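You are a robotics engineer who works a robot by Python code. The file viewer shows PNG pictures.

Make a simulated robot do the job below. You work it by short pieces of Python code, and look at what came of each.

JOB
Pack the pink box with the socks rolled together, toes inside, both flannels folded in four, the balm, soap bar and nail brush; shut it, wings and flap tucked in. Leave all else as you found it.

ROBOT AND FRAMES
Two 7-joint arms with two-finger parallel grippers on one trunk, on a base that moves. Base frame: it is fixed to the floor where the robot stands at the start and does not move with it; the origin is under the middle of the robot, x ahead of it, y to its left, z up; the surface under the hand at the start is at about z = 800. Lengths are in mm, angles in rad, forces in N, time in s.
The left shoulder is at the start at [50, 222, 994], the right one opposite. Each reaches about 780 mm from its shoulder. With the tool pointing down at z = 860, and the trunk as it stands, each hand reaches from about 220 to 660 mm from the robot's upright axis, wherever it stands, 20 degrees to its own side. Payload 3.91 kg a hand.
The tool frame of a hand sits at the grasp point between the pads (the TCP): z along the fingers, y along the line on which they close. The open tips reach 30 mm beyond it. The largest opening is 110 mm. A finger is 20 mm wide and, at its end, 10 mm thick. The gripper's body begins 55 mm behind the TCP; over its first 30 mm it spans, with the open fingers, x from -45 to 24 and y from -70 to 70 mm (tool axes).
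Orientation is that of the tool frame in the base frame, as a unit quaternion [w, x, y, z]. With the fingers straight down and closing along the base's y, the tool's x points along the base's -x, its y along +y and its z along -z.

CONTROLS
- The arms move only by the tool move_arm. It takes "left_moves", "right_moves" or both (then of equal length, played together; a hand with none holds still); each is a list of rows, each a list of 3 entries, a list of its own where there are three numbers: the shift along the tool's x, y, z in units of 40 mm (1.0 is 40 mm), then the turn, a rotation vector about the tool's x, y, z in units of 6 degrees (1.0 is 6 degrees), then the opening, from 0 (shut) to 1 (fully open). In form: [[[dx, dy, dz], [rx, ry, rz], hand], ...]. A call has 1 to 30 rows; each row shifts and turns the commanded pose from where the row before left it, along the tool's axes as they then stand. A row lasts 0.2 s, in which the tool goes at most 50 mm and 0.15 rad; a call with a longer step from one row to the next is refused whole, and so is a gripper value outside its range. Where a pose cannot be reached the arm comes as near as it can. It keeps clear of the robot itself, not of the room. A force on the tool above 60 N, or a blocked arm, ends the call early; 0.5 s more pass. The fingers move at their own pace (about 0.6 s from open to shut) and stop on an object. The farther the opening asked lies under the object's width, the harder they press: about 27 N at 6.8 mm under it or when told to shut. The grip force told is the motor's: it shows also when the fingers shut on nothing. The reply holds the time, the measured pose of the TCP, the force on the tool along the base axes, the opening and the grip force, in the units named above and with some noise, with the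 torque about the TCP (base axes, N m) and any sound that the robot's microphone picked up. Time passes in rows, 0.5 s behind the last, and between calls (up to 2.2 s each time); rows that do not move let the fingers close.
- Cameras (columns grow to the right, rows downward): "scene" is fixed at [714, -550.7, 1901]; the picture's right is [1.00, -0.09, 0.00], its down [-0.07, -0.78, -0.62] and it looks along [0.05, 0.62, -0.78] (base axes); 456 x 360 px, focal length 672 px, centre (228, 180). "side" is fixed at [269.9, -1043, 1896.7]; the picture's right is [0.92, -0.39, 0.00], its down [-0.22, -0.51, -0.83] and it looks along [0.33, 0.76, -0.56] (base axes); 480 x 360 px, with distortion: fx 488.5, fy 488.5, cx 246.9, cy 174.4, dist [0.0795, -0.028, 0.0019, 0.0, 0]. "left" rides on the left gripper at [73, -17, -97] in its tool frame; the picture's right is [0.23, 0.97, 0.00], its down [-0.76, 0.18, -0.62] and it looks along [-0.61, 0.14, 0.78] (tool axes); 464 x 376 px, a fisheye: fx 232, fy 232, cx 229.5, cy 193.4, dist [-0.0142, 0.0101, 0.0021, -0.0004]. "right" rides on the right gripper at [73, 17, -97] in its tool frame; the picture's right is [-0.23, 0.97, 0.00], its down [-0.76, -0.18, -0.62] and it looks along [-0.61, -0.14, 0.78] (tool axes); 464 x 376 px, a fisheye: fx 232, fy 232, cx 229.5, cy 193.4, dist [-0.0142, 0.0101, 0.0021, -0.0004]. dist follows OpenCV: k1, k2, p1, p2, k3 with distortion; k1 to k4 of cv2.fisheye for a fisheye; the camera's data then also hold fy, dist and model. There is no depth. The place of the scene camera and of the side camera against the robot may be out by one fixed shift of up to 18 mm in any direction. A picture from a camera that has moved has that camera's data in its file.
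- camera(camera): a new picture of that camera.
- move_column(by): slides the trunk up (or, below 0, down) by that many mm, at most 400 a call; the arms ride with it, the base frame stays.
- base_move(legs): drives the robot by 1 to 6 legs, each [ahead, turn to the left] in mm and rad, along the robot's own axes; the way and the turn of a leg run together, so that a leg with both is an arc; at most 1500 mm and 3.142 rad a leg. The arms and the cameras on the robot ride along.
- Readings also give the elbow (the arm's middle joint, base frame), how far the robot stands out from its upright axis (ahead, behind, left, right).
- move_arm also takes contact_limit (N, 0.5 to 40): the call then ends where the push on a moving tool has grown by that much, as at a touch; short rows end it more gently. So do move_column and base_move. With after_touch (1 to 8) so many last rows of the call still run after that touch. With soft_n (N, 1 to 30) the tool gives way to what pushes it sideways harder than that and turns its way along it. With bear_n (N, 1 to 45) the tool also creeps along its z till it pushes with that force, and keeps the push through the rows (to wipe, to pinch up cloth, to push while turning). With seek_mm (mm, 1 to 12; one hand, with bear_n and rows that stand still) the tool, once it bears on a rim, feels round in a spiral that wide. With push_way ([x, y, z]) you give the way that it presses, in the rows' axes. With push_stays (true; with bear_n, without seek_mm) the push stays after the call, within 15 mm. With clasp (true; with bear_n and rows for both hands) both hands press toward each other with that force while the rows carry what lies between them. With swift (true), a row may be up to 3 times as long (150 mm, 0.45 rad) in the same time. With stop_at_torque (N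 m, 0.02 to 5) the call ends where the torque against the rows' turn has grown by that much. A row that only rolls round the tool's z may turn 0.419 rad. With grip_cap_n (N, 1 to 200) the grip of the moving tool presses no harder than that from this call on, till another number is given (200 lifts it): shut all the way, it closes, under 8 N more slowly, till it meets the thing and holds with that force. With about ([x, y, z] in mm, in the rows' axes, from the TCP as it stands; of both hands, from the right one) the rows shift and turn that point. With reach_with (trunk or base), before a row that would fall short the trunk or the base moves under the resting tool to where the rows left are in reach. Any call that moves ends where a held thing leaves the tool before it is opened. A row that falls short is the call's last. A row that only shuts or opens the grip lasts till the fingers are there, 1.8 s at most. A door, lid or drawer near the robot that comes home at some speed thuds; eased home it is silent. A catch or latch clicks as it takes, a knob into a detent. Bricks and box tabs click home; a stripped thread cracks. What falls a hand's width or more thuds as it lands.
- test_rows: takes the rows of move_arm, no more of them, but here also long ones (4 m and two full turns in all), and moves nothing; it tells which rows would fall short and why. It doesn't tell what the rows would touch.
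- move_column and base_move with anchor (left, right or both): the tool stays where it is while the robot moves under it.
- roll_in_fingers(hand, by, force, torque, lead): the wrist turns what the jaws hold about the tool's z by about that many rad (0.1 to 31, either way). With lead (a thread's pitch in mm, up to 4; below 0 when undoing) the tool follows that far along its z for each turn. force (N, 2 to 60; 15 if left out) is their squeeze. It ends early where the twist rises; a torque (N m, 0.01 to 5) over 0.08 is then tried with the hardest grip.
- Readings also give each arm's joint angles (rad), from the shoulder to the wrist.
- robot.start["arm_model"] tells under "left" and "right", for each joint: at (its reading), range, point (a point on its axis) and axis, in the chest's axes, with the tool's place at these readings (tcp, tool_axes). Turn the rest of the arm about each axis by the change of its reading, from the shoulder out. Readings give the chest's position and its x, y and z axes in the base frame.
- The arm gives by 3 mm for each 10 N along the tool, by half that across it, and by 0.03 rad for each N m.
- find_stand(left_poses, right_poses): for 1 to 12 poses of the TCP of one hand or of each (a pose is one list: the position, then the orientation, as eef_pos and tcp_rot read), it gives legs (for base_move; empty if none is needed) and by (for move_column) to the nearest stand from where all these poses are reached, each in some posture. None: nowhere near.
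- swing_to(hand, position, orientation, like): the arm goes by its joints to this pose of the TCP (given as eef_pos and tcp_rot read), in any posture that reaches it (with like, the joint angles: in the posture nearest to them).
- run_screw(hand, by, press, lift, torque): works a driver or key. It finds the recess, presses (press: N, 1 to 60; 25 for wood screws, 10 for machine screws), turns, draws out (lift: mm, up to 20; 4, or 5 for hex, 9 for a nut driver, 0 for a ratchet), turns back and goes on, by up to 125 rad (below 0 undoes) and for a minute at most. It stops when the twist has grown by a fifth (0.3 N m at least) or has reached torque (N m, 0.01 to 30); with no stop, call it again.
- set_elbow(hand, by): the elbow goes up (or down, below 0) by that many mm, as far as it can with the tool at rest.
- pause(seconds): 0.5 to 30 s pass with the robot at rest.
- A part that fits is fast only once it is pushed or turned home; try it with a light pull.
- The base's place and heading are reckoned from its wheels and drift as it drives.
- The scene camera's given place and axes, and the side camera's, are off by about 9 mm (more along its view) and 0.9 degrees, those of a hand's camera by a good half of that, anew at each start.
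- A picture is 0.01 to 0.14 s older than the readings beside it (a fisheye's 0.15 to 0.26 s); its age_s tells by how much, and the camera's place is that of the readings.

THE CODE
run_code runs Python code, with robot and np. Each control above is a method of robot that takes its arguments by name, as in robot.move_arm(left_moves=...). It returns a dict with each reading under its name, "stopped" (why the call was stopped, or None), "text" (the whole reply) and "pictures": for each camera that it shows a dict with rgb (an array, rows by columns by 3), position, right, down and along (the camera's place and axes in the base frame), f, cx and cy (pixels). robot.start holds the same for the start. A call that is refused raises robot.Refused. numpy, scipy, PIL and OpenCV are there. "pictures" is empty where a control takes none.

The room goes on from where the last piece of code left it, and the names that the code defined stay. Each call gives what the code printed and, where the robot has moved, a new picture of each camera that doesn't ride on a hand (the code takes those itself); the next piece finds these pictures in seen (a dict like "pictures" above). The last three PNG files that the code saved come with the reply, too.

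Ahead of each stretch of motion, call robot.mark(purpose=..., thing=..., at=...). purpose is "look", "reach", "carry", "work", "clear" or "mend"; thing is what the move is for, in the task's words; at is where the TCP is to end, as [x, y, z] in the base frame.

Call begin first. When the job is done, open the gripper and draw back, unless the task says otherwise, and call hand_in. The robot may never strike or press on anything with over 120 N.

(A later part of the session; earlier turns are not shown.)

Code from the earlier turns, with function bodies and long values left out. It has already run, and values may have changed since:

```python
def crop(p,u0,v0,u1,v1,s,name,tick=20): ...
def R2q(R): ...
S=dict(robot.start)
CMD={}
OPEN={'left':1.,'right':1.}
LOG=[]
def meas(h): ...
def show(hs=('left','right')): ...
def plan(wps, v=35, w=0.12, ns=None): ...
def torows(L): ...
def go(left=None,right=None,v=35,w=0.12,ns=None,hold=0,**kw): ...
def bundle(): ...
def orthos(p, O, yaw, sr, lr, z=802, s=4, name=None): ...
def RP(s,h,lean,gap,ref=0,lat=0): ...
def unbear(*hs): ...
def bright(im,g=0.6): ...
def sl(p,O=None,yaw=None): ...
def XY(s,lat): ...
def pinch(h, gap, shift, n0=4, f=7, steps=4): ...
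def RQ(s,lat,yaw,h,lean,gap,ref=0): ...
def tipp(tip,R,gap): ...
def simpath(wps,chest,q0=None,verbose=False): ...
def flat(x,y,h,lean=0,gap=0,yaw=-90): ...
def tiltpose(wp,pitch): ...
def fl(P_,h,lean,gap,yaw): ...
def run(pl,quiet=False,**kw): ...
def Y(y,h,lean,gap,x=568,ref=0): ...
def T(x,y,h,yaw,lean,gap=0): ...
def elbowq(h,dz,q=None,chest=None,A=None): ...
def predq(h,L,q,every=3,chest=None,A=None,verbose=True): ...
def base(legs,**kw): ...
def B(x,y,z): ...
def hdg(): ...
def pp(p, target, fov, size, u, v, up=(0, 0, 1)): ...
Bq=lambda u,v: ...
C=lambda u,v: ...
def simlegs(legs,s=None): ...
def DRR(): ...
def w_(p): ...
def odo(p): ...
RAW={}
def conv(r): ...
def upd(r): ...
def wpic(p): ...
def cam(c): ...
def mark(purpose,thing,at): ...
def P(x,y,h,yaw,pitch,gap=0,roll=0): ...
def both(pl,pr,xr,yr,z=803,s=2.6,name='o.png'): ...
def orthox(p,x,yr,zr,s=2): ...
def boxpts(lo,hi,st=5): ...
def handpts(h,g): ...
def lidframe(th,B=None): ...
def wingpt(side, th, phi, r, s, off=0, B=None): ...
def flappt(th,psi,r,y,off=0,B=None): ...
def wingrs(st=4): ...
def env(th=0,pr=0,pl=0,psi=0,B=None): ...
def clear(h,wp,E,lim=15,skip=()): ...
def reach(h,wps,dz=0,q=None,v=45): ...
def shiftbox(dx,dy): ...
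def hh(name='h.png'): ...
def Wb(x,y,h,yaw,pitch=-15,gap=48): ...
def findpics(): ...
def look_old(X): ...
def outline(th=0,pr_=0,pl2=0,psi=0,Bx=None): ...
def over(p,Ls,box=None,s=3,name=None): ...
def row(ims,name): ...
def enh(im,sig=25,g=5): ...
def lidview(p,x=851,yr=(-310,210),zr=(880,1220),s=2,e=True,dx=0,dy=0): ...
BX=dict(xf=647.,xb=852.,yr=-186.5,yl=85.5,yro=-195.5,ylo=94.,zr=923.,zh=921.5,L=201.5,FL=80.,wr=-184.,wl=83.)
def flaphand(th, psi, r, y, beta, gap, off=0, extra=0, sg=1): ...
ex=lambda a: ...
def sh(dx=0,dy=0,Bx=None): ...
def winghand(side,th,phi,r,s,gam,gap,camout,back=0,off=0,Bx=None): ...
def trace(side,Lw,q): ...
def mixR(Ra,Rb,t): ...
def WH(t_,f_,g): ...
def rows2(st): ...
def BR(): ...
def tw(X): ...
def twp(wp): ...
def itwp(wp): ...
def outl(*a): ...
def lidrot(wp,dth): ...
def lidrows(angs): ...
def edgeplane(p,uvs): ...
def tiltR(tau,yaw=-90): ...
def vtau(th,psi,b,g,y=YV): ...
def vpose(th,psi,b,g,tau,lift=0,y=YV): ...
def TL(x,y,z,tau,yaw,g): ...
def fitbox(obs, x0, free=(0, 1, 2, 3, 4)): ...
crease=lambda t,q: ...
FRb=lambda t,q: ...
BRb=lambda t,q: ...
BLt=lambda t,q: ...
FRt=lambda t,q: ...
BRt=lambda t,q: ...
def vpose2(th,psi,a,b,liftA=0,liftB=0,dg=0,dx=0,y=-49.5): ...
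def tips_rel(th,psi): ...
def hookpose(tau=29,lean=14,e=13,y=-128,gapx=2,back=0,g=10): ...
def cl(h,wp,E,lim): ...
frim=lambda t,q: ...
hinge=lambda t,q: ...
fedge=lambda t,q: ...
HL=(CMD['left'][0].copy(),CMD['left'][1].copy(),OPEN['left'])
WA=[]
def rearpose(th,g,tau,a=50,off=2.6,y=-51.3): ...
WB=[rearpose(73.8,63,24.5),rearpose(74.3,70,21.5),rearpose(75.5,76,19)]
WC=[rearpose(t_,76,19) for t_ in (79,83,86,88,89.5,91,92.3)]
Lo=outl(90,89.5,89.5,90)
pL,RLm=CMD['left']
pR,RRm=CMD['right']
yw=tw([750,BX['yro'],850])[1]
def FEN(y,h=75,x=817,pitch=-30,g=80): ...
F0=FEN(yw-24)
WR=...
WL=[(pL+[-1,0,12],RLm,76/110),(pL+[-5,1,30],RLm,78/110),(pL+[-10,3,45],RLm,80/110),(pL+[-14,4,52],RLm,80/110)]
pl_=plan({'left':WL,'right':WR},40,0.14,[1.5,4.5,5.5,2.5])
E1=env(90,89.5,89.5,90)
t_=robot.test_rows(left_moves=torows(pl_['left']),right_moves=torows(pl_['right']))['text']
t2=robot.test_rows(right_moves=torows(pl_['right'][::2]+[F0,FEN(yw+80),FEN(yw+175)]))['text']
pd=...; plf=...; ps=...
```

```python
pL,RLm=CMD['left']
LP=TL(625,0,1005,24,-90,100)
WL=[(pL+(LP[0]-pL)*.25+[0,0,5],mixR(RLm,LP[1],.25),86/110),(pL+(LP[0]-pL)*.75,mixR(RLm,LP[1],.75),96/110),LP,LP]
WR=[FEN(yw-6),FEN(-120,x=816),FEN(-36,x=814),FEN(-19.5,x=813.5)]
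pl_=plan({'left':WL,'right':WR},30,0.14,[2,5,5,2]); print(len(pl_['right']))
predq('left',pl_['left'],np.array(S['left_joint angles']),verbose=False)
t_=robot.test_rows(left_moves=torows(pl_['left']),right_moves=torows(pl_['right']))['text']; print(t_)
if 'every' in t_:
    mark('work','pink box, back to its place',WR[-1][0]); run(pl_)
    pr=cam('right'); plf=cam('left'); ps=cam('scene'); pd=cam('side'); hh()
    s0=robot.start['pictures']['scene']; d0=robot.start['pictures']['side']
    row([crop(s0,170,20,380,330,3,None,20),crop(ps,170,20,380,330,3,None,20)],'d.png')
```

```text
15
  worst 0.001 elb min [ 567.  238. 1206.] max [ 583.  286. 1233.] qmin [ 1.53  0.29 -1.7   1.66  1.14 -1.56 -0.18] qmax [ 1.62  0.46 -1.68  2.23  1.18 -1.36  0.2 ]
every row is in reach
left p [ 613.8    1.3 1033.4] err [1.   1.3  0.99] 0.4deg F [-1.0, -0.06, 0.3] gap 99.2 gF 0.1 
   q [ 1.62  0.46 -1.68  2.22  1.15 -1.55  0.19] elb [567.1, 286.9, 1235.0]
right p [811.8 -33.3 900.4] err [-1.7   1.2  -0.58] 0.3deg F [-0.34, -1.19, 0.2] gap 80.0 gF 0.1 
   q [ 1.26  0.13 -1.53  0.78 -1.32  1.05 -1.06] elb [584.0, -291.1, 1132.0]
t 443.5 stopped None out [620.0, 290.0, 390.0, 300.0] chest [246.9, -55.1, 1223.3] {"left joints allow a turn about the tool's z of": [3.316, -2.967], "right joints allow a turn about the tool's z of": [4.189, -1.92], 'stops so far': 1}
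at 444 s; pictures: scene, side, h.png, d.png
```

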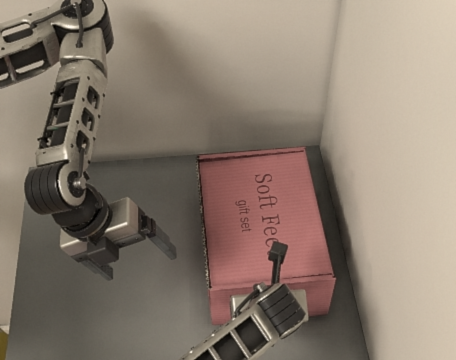

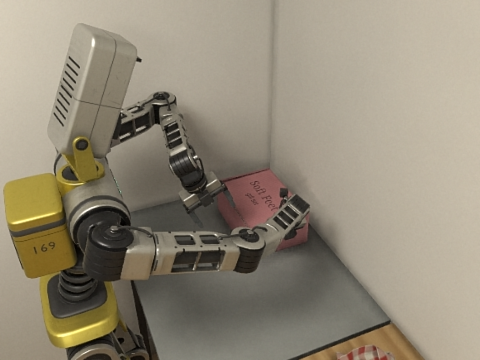

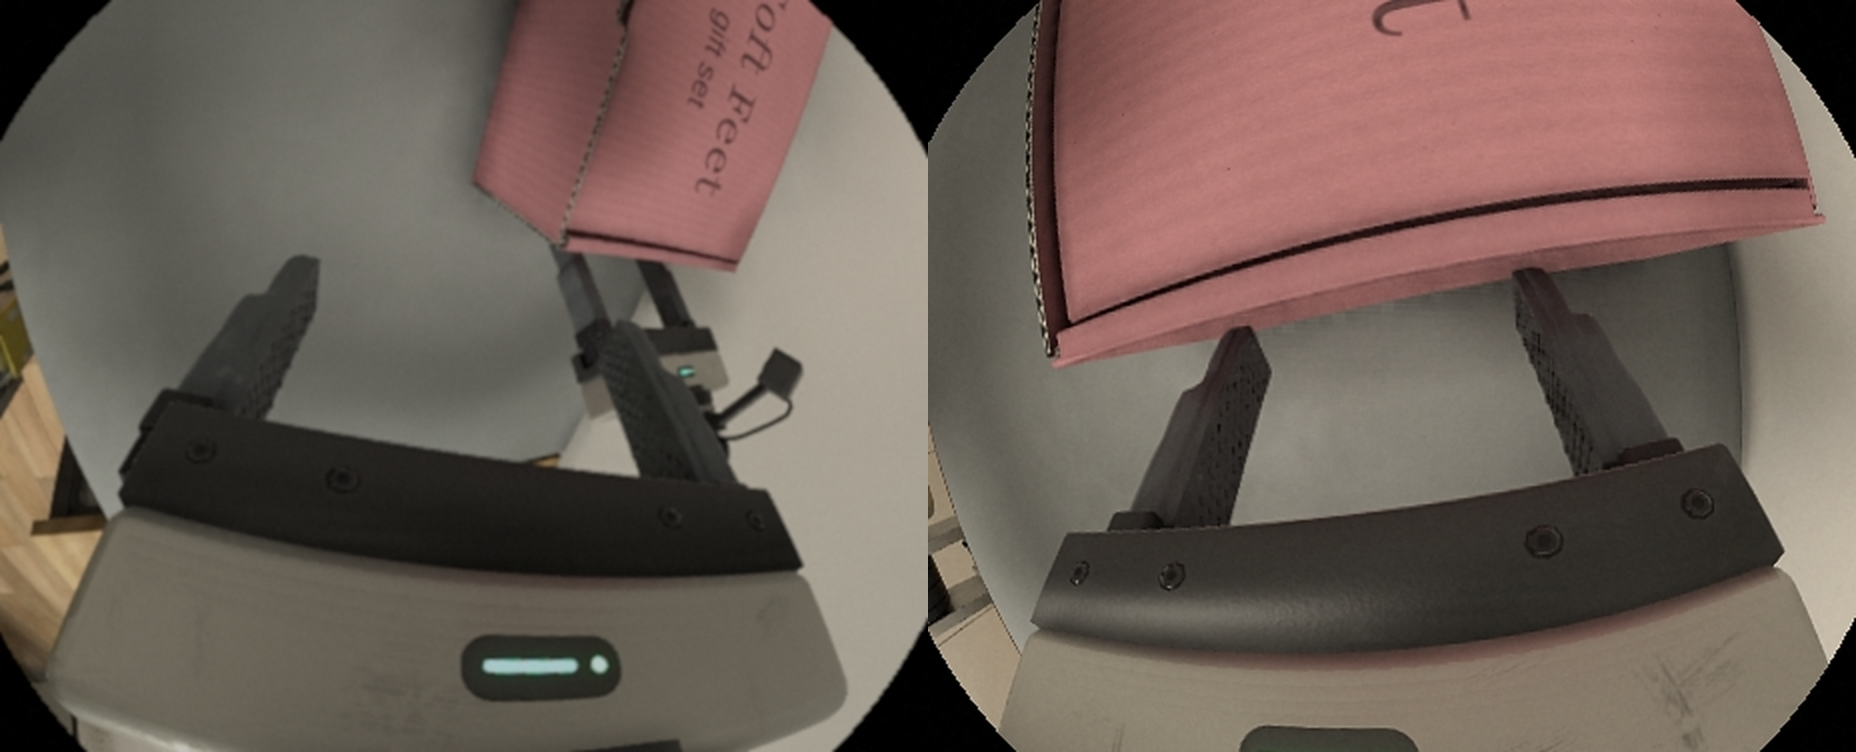

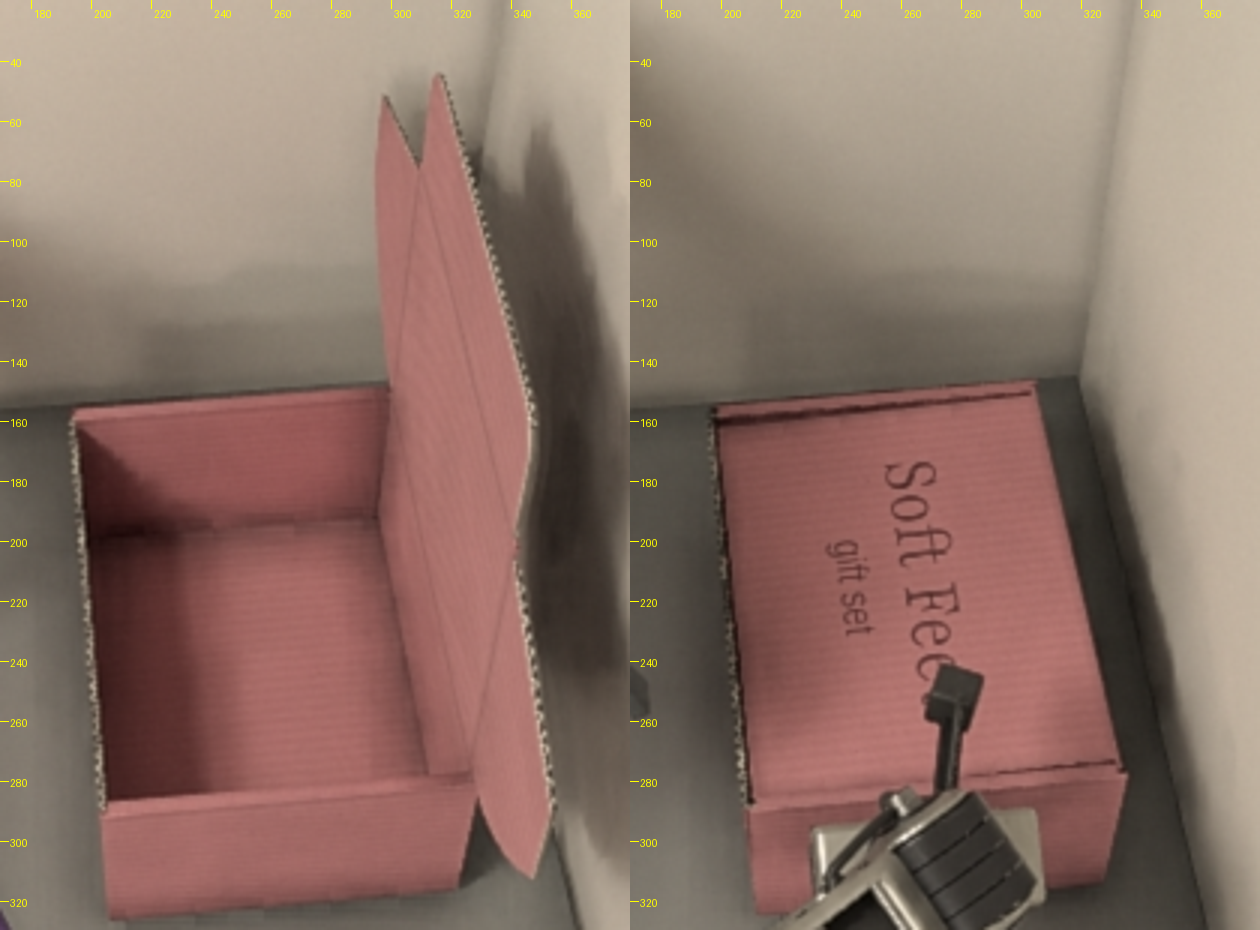

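```python
WR=[FEN(-55,h=92,x=808,g=88),P(720,-175,170,-90,-22,100),P(650,-230,200,-90,-15,108)]
mark('clear','pink box',WR[-1][0])
go(right=WR,ns=[2,4.5,3])
pr=cam('right'); plf=cam('left'); ps=cam('scene'); pd=cam('side')
row([crop(d0,0,0,480,360,2,None,0),crop(pd,0,0,480,360,2,None,0)],'a.png')
row([crop(ps,180,130,350,335,4,None,0),crop(pd,205,155,325,260,8,None,0)],'b.png'); hh()
```

```text
right p [ 648.8 -236.9 1028.9] err [-1.2   0.86 -0.08] 0.3deg F [0.21, 0.19, -0.6] gap 108.0 gF 0.1 
   q [ 1.58  1.02 -1.62  2.   -1.44  1.31 -0.6 ] elb [475.6, -517.3, 1225.0]
t 446.1 stopped None out [470.0, 290.0, 390.0, 530.0] chest [247.0, -54.9, 1223.9] {"right joints allow a turn about the tool's z of": [3.665, -2.269], 'stops so far': 1}
at 446 s; pictures: scene, side, a.png, b.png, h.png
```

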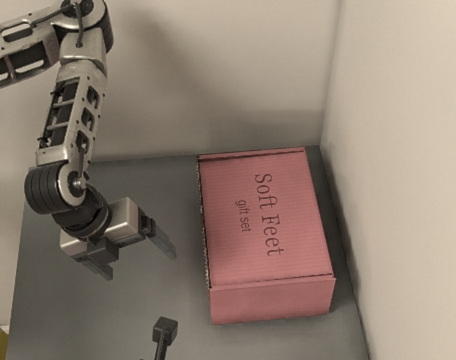

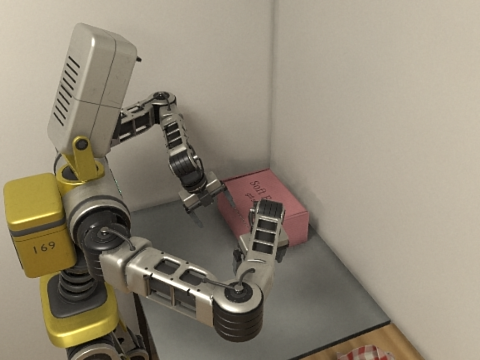

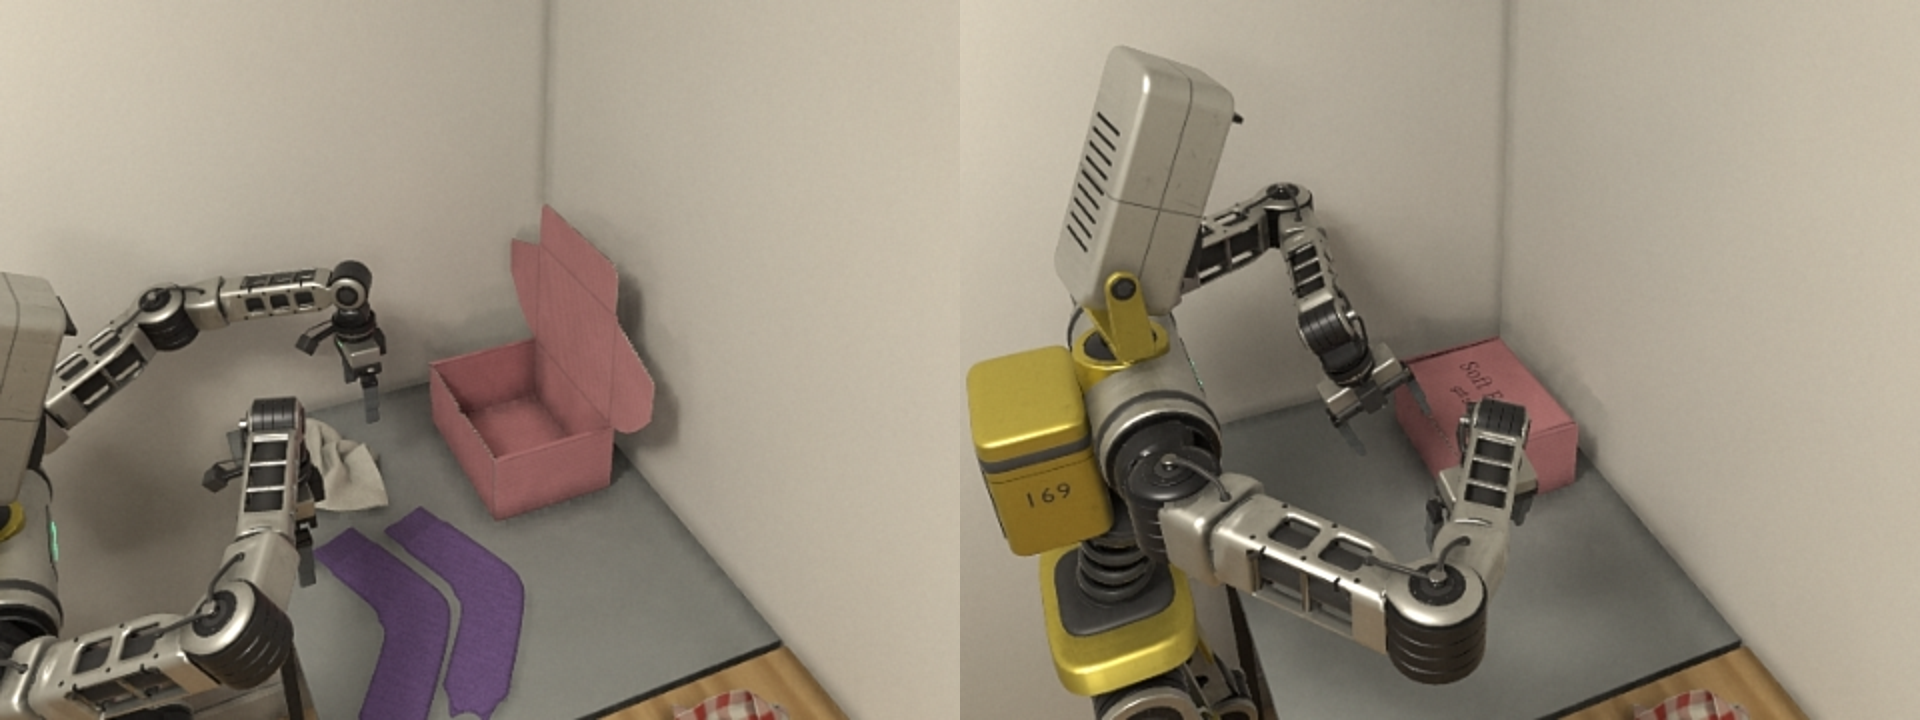

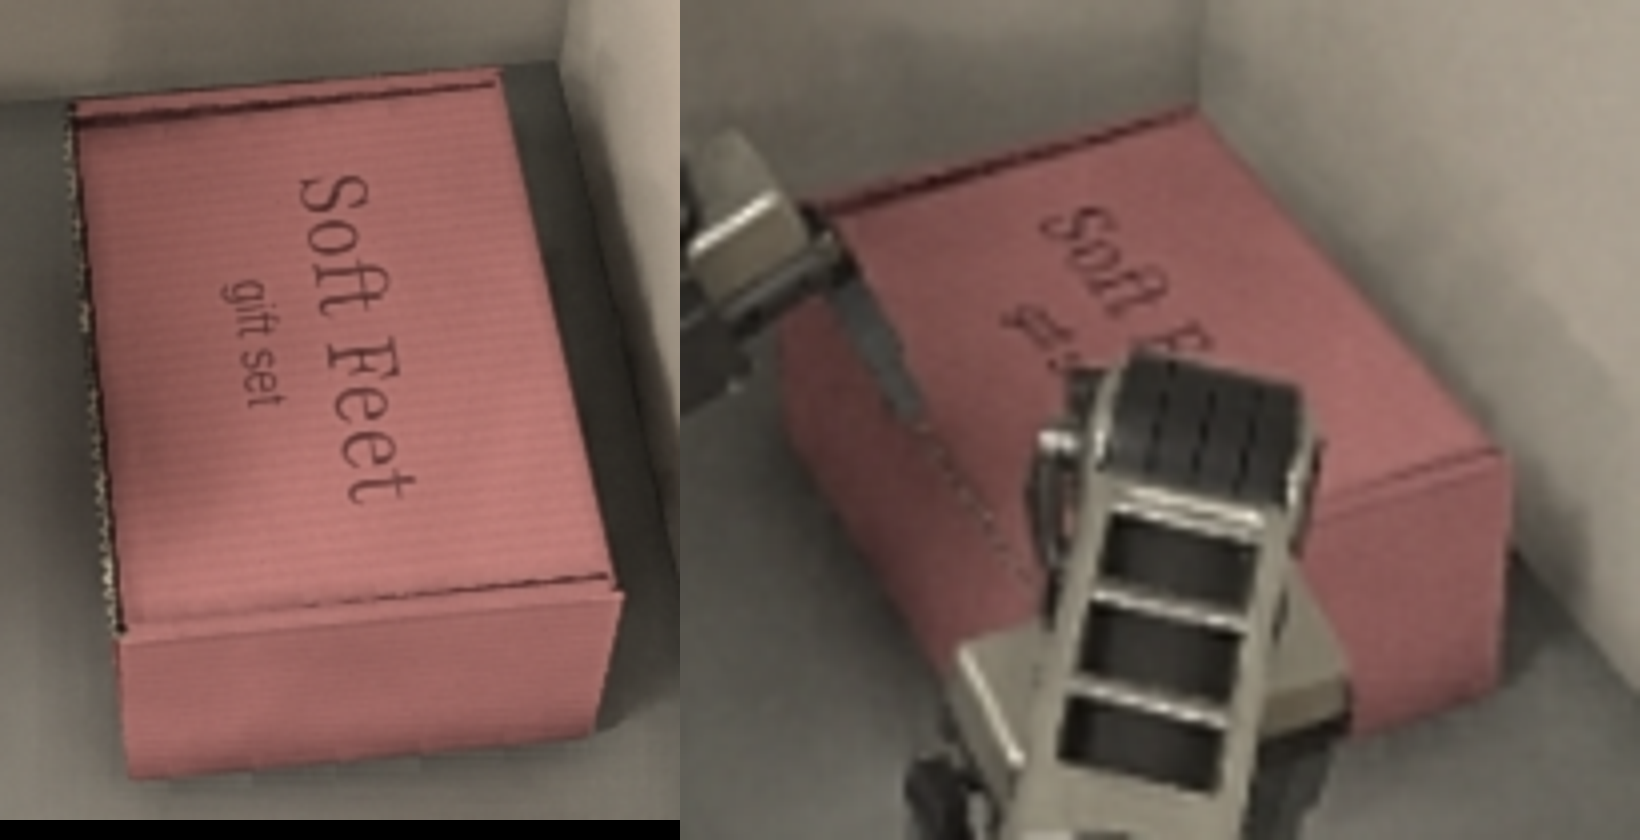

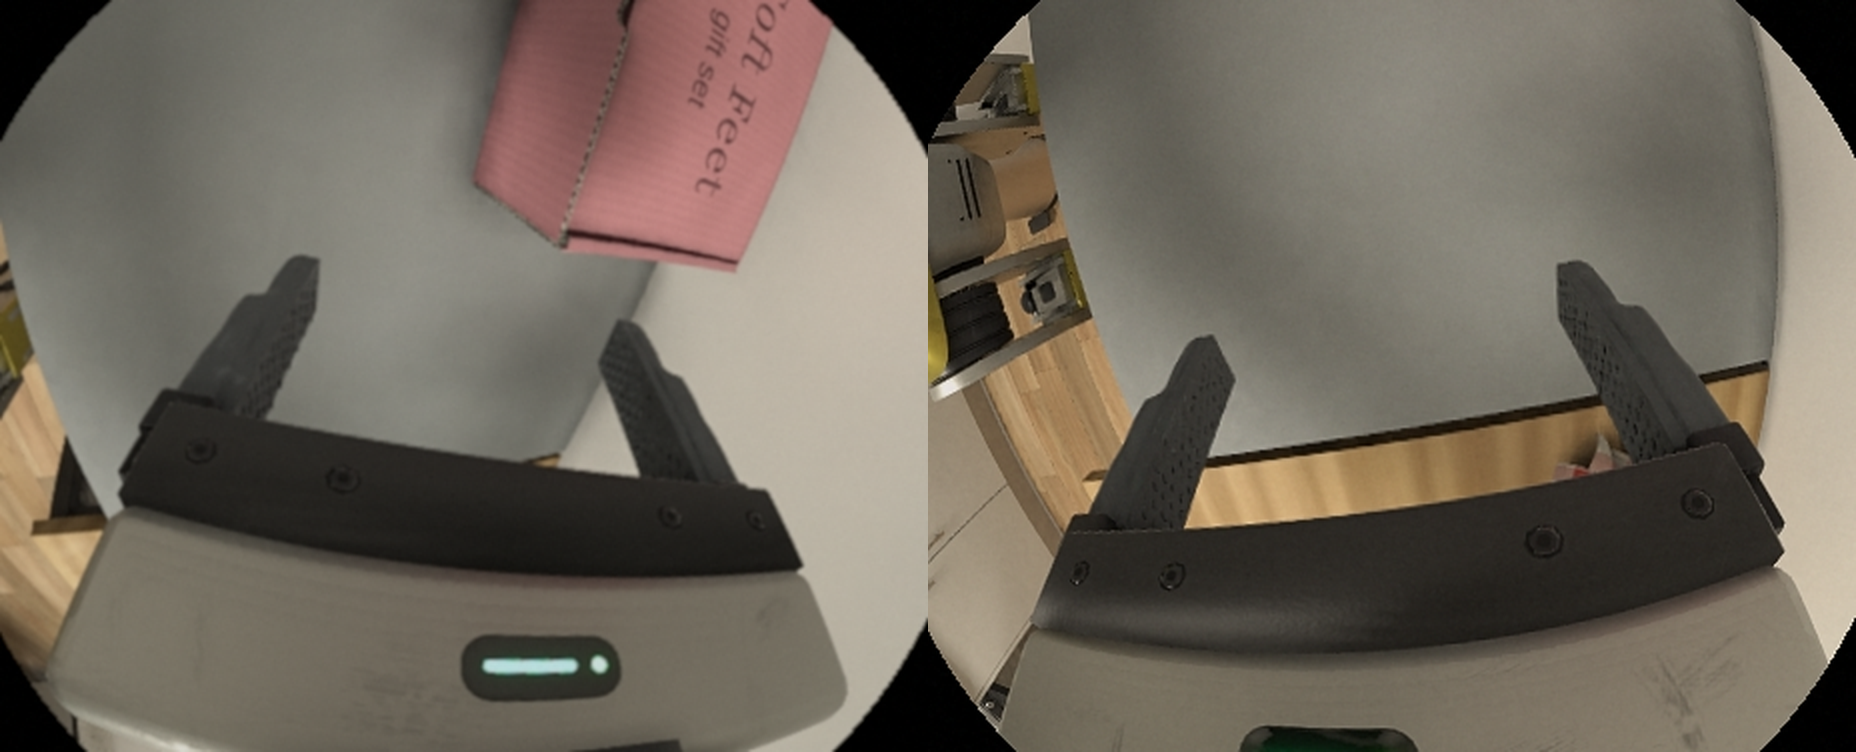

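Request:
hand_in()

```text
Handed in.
```

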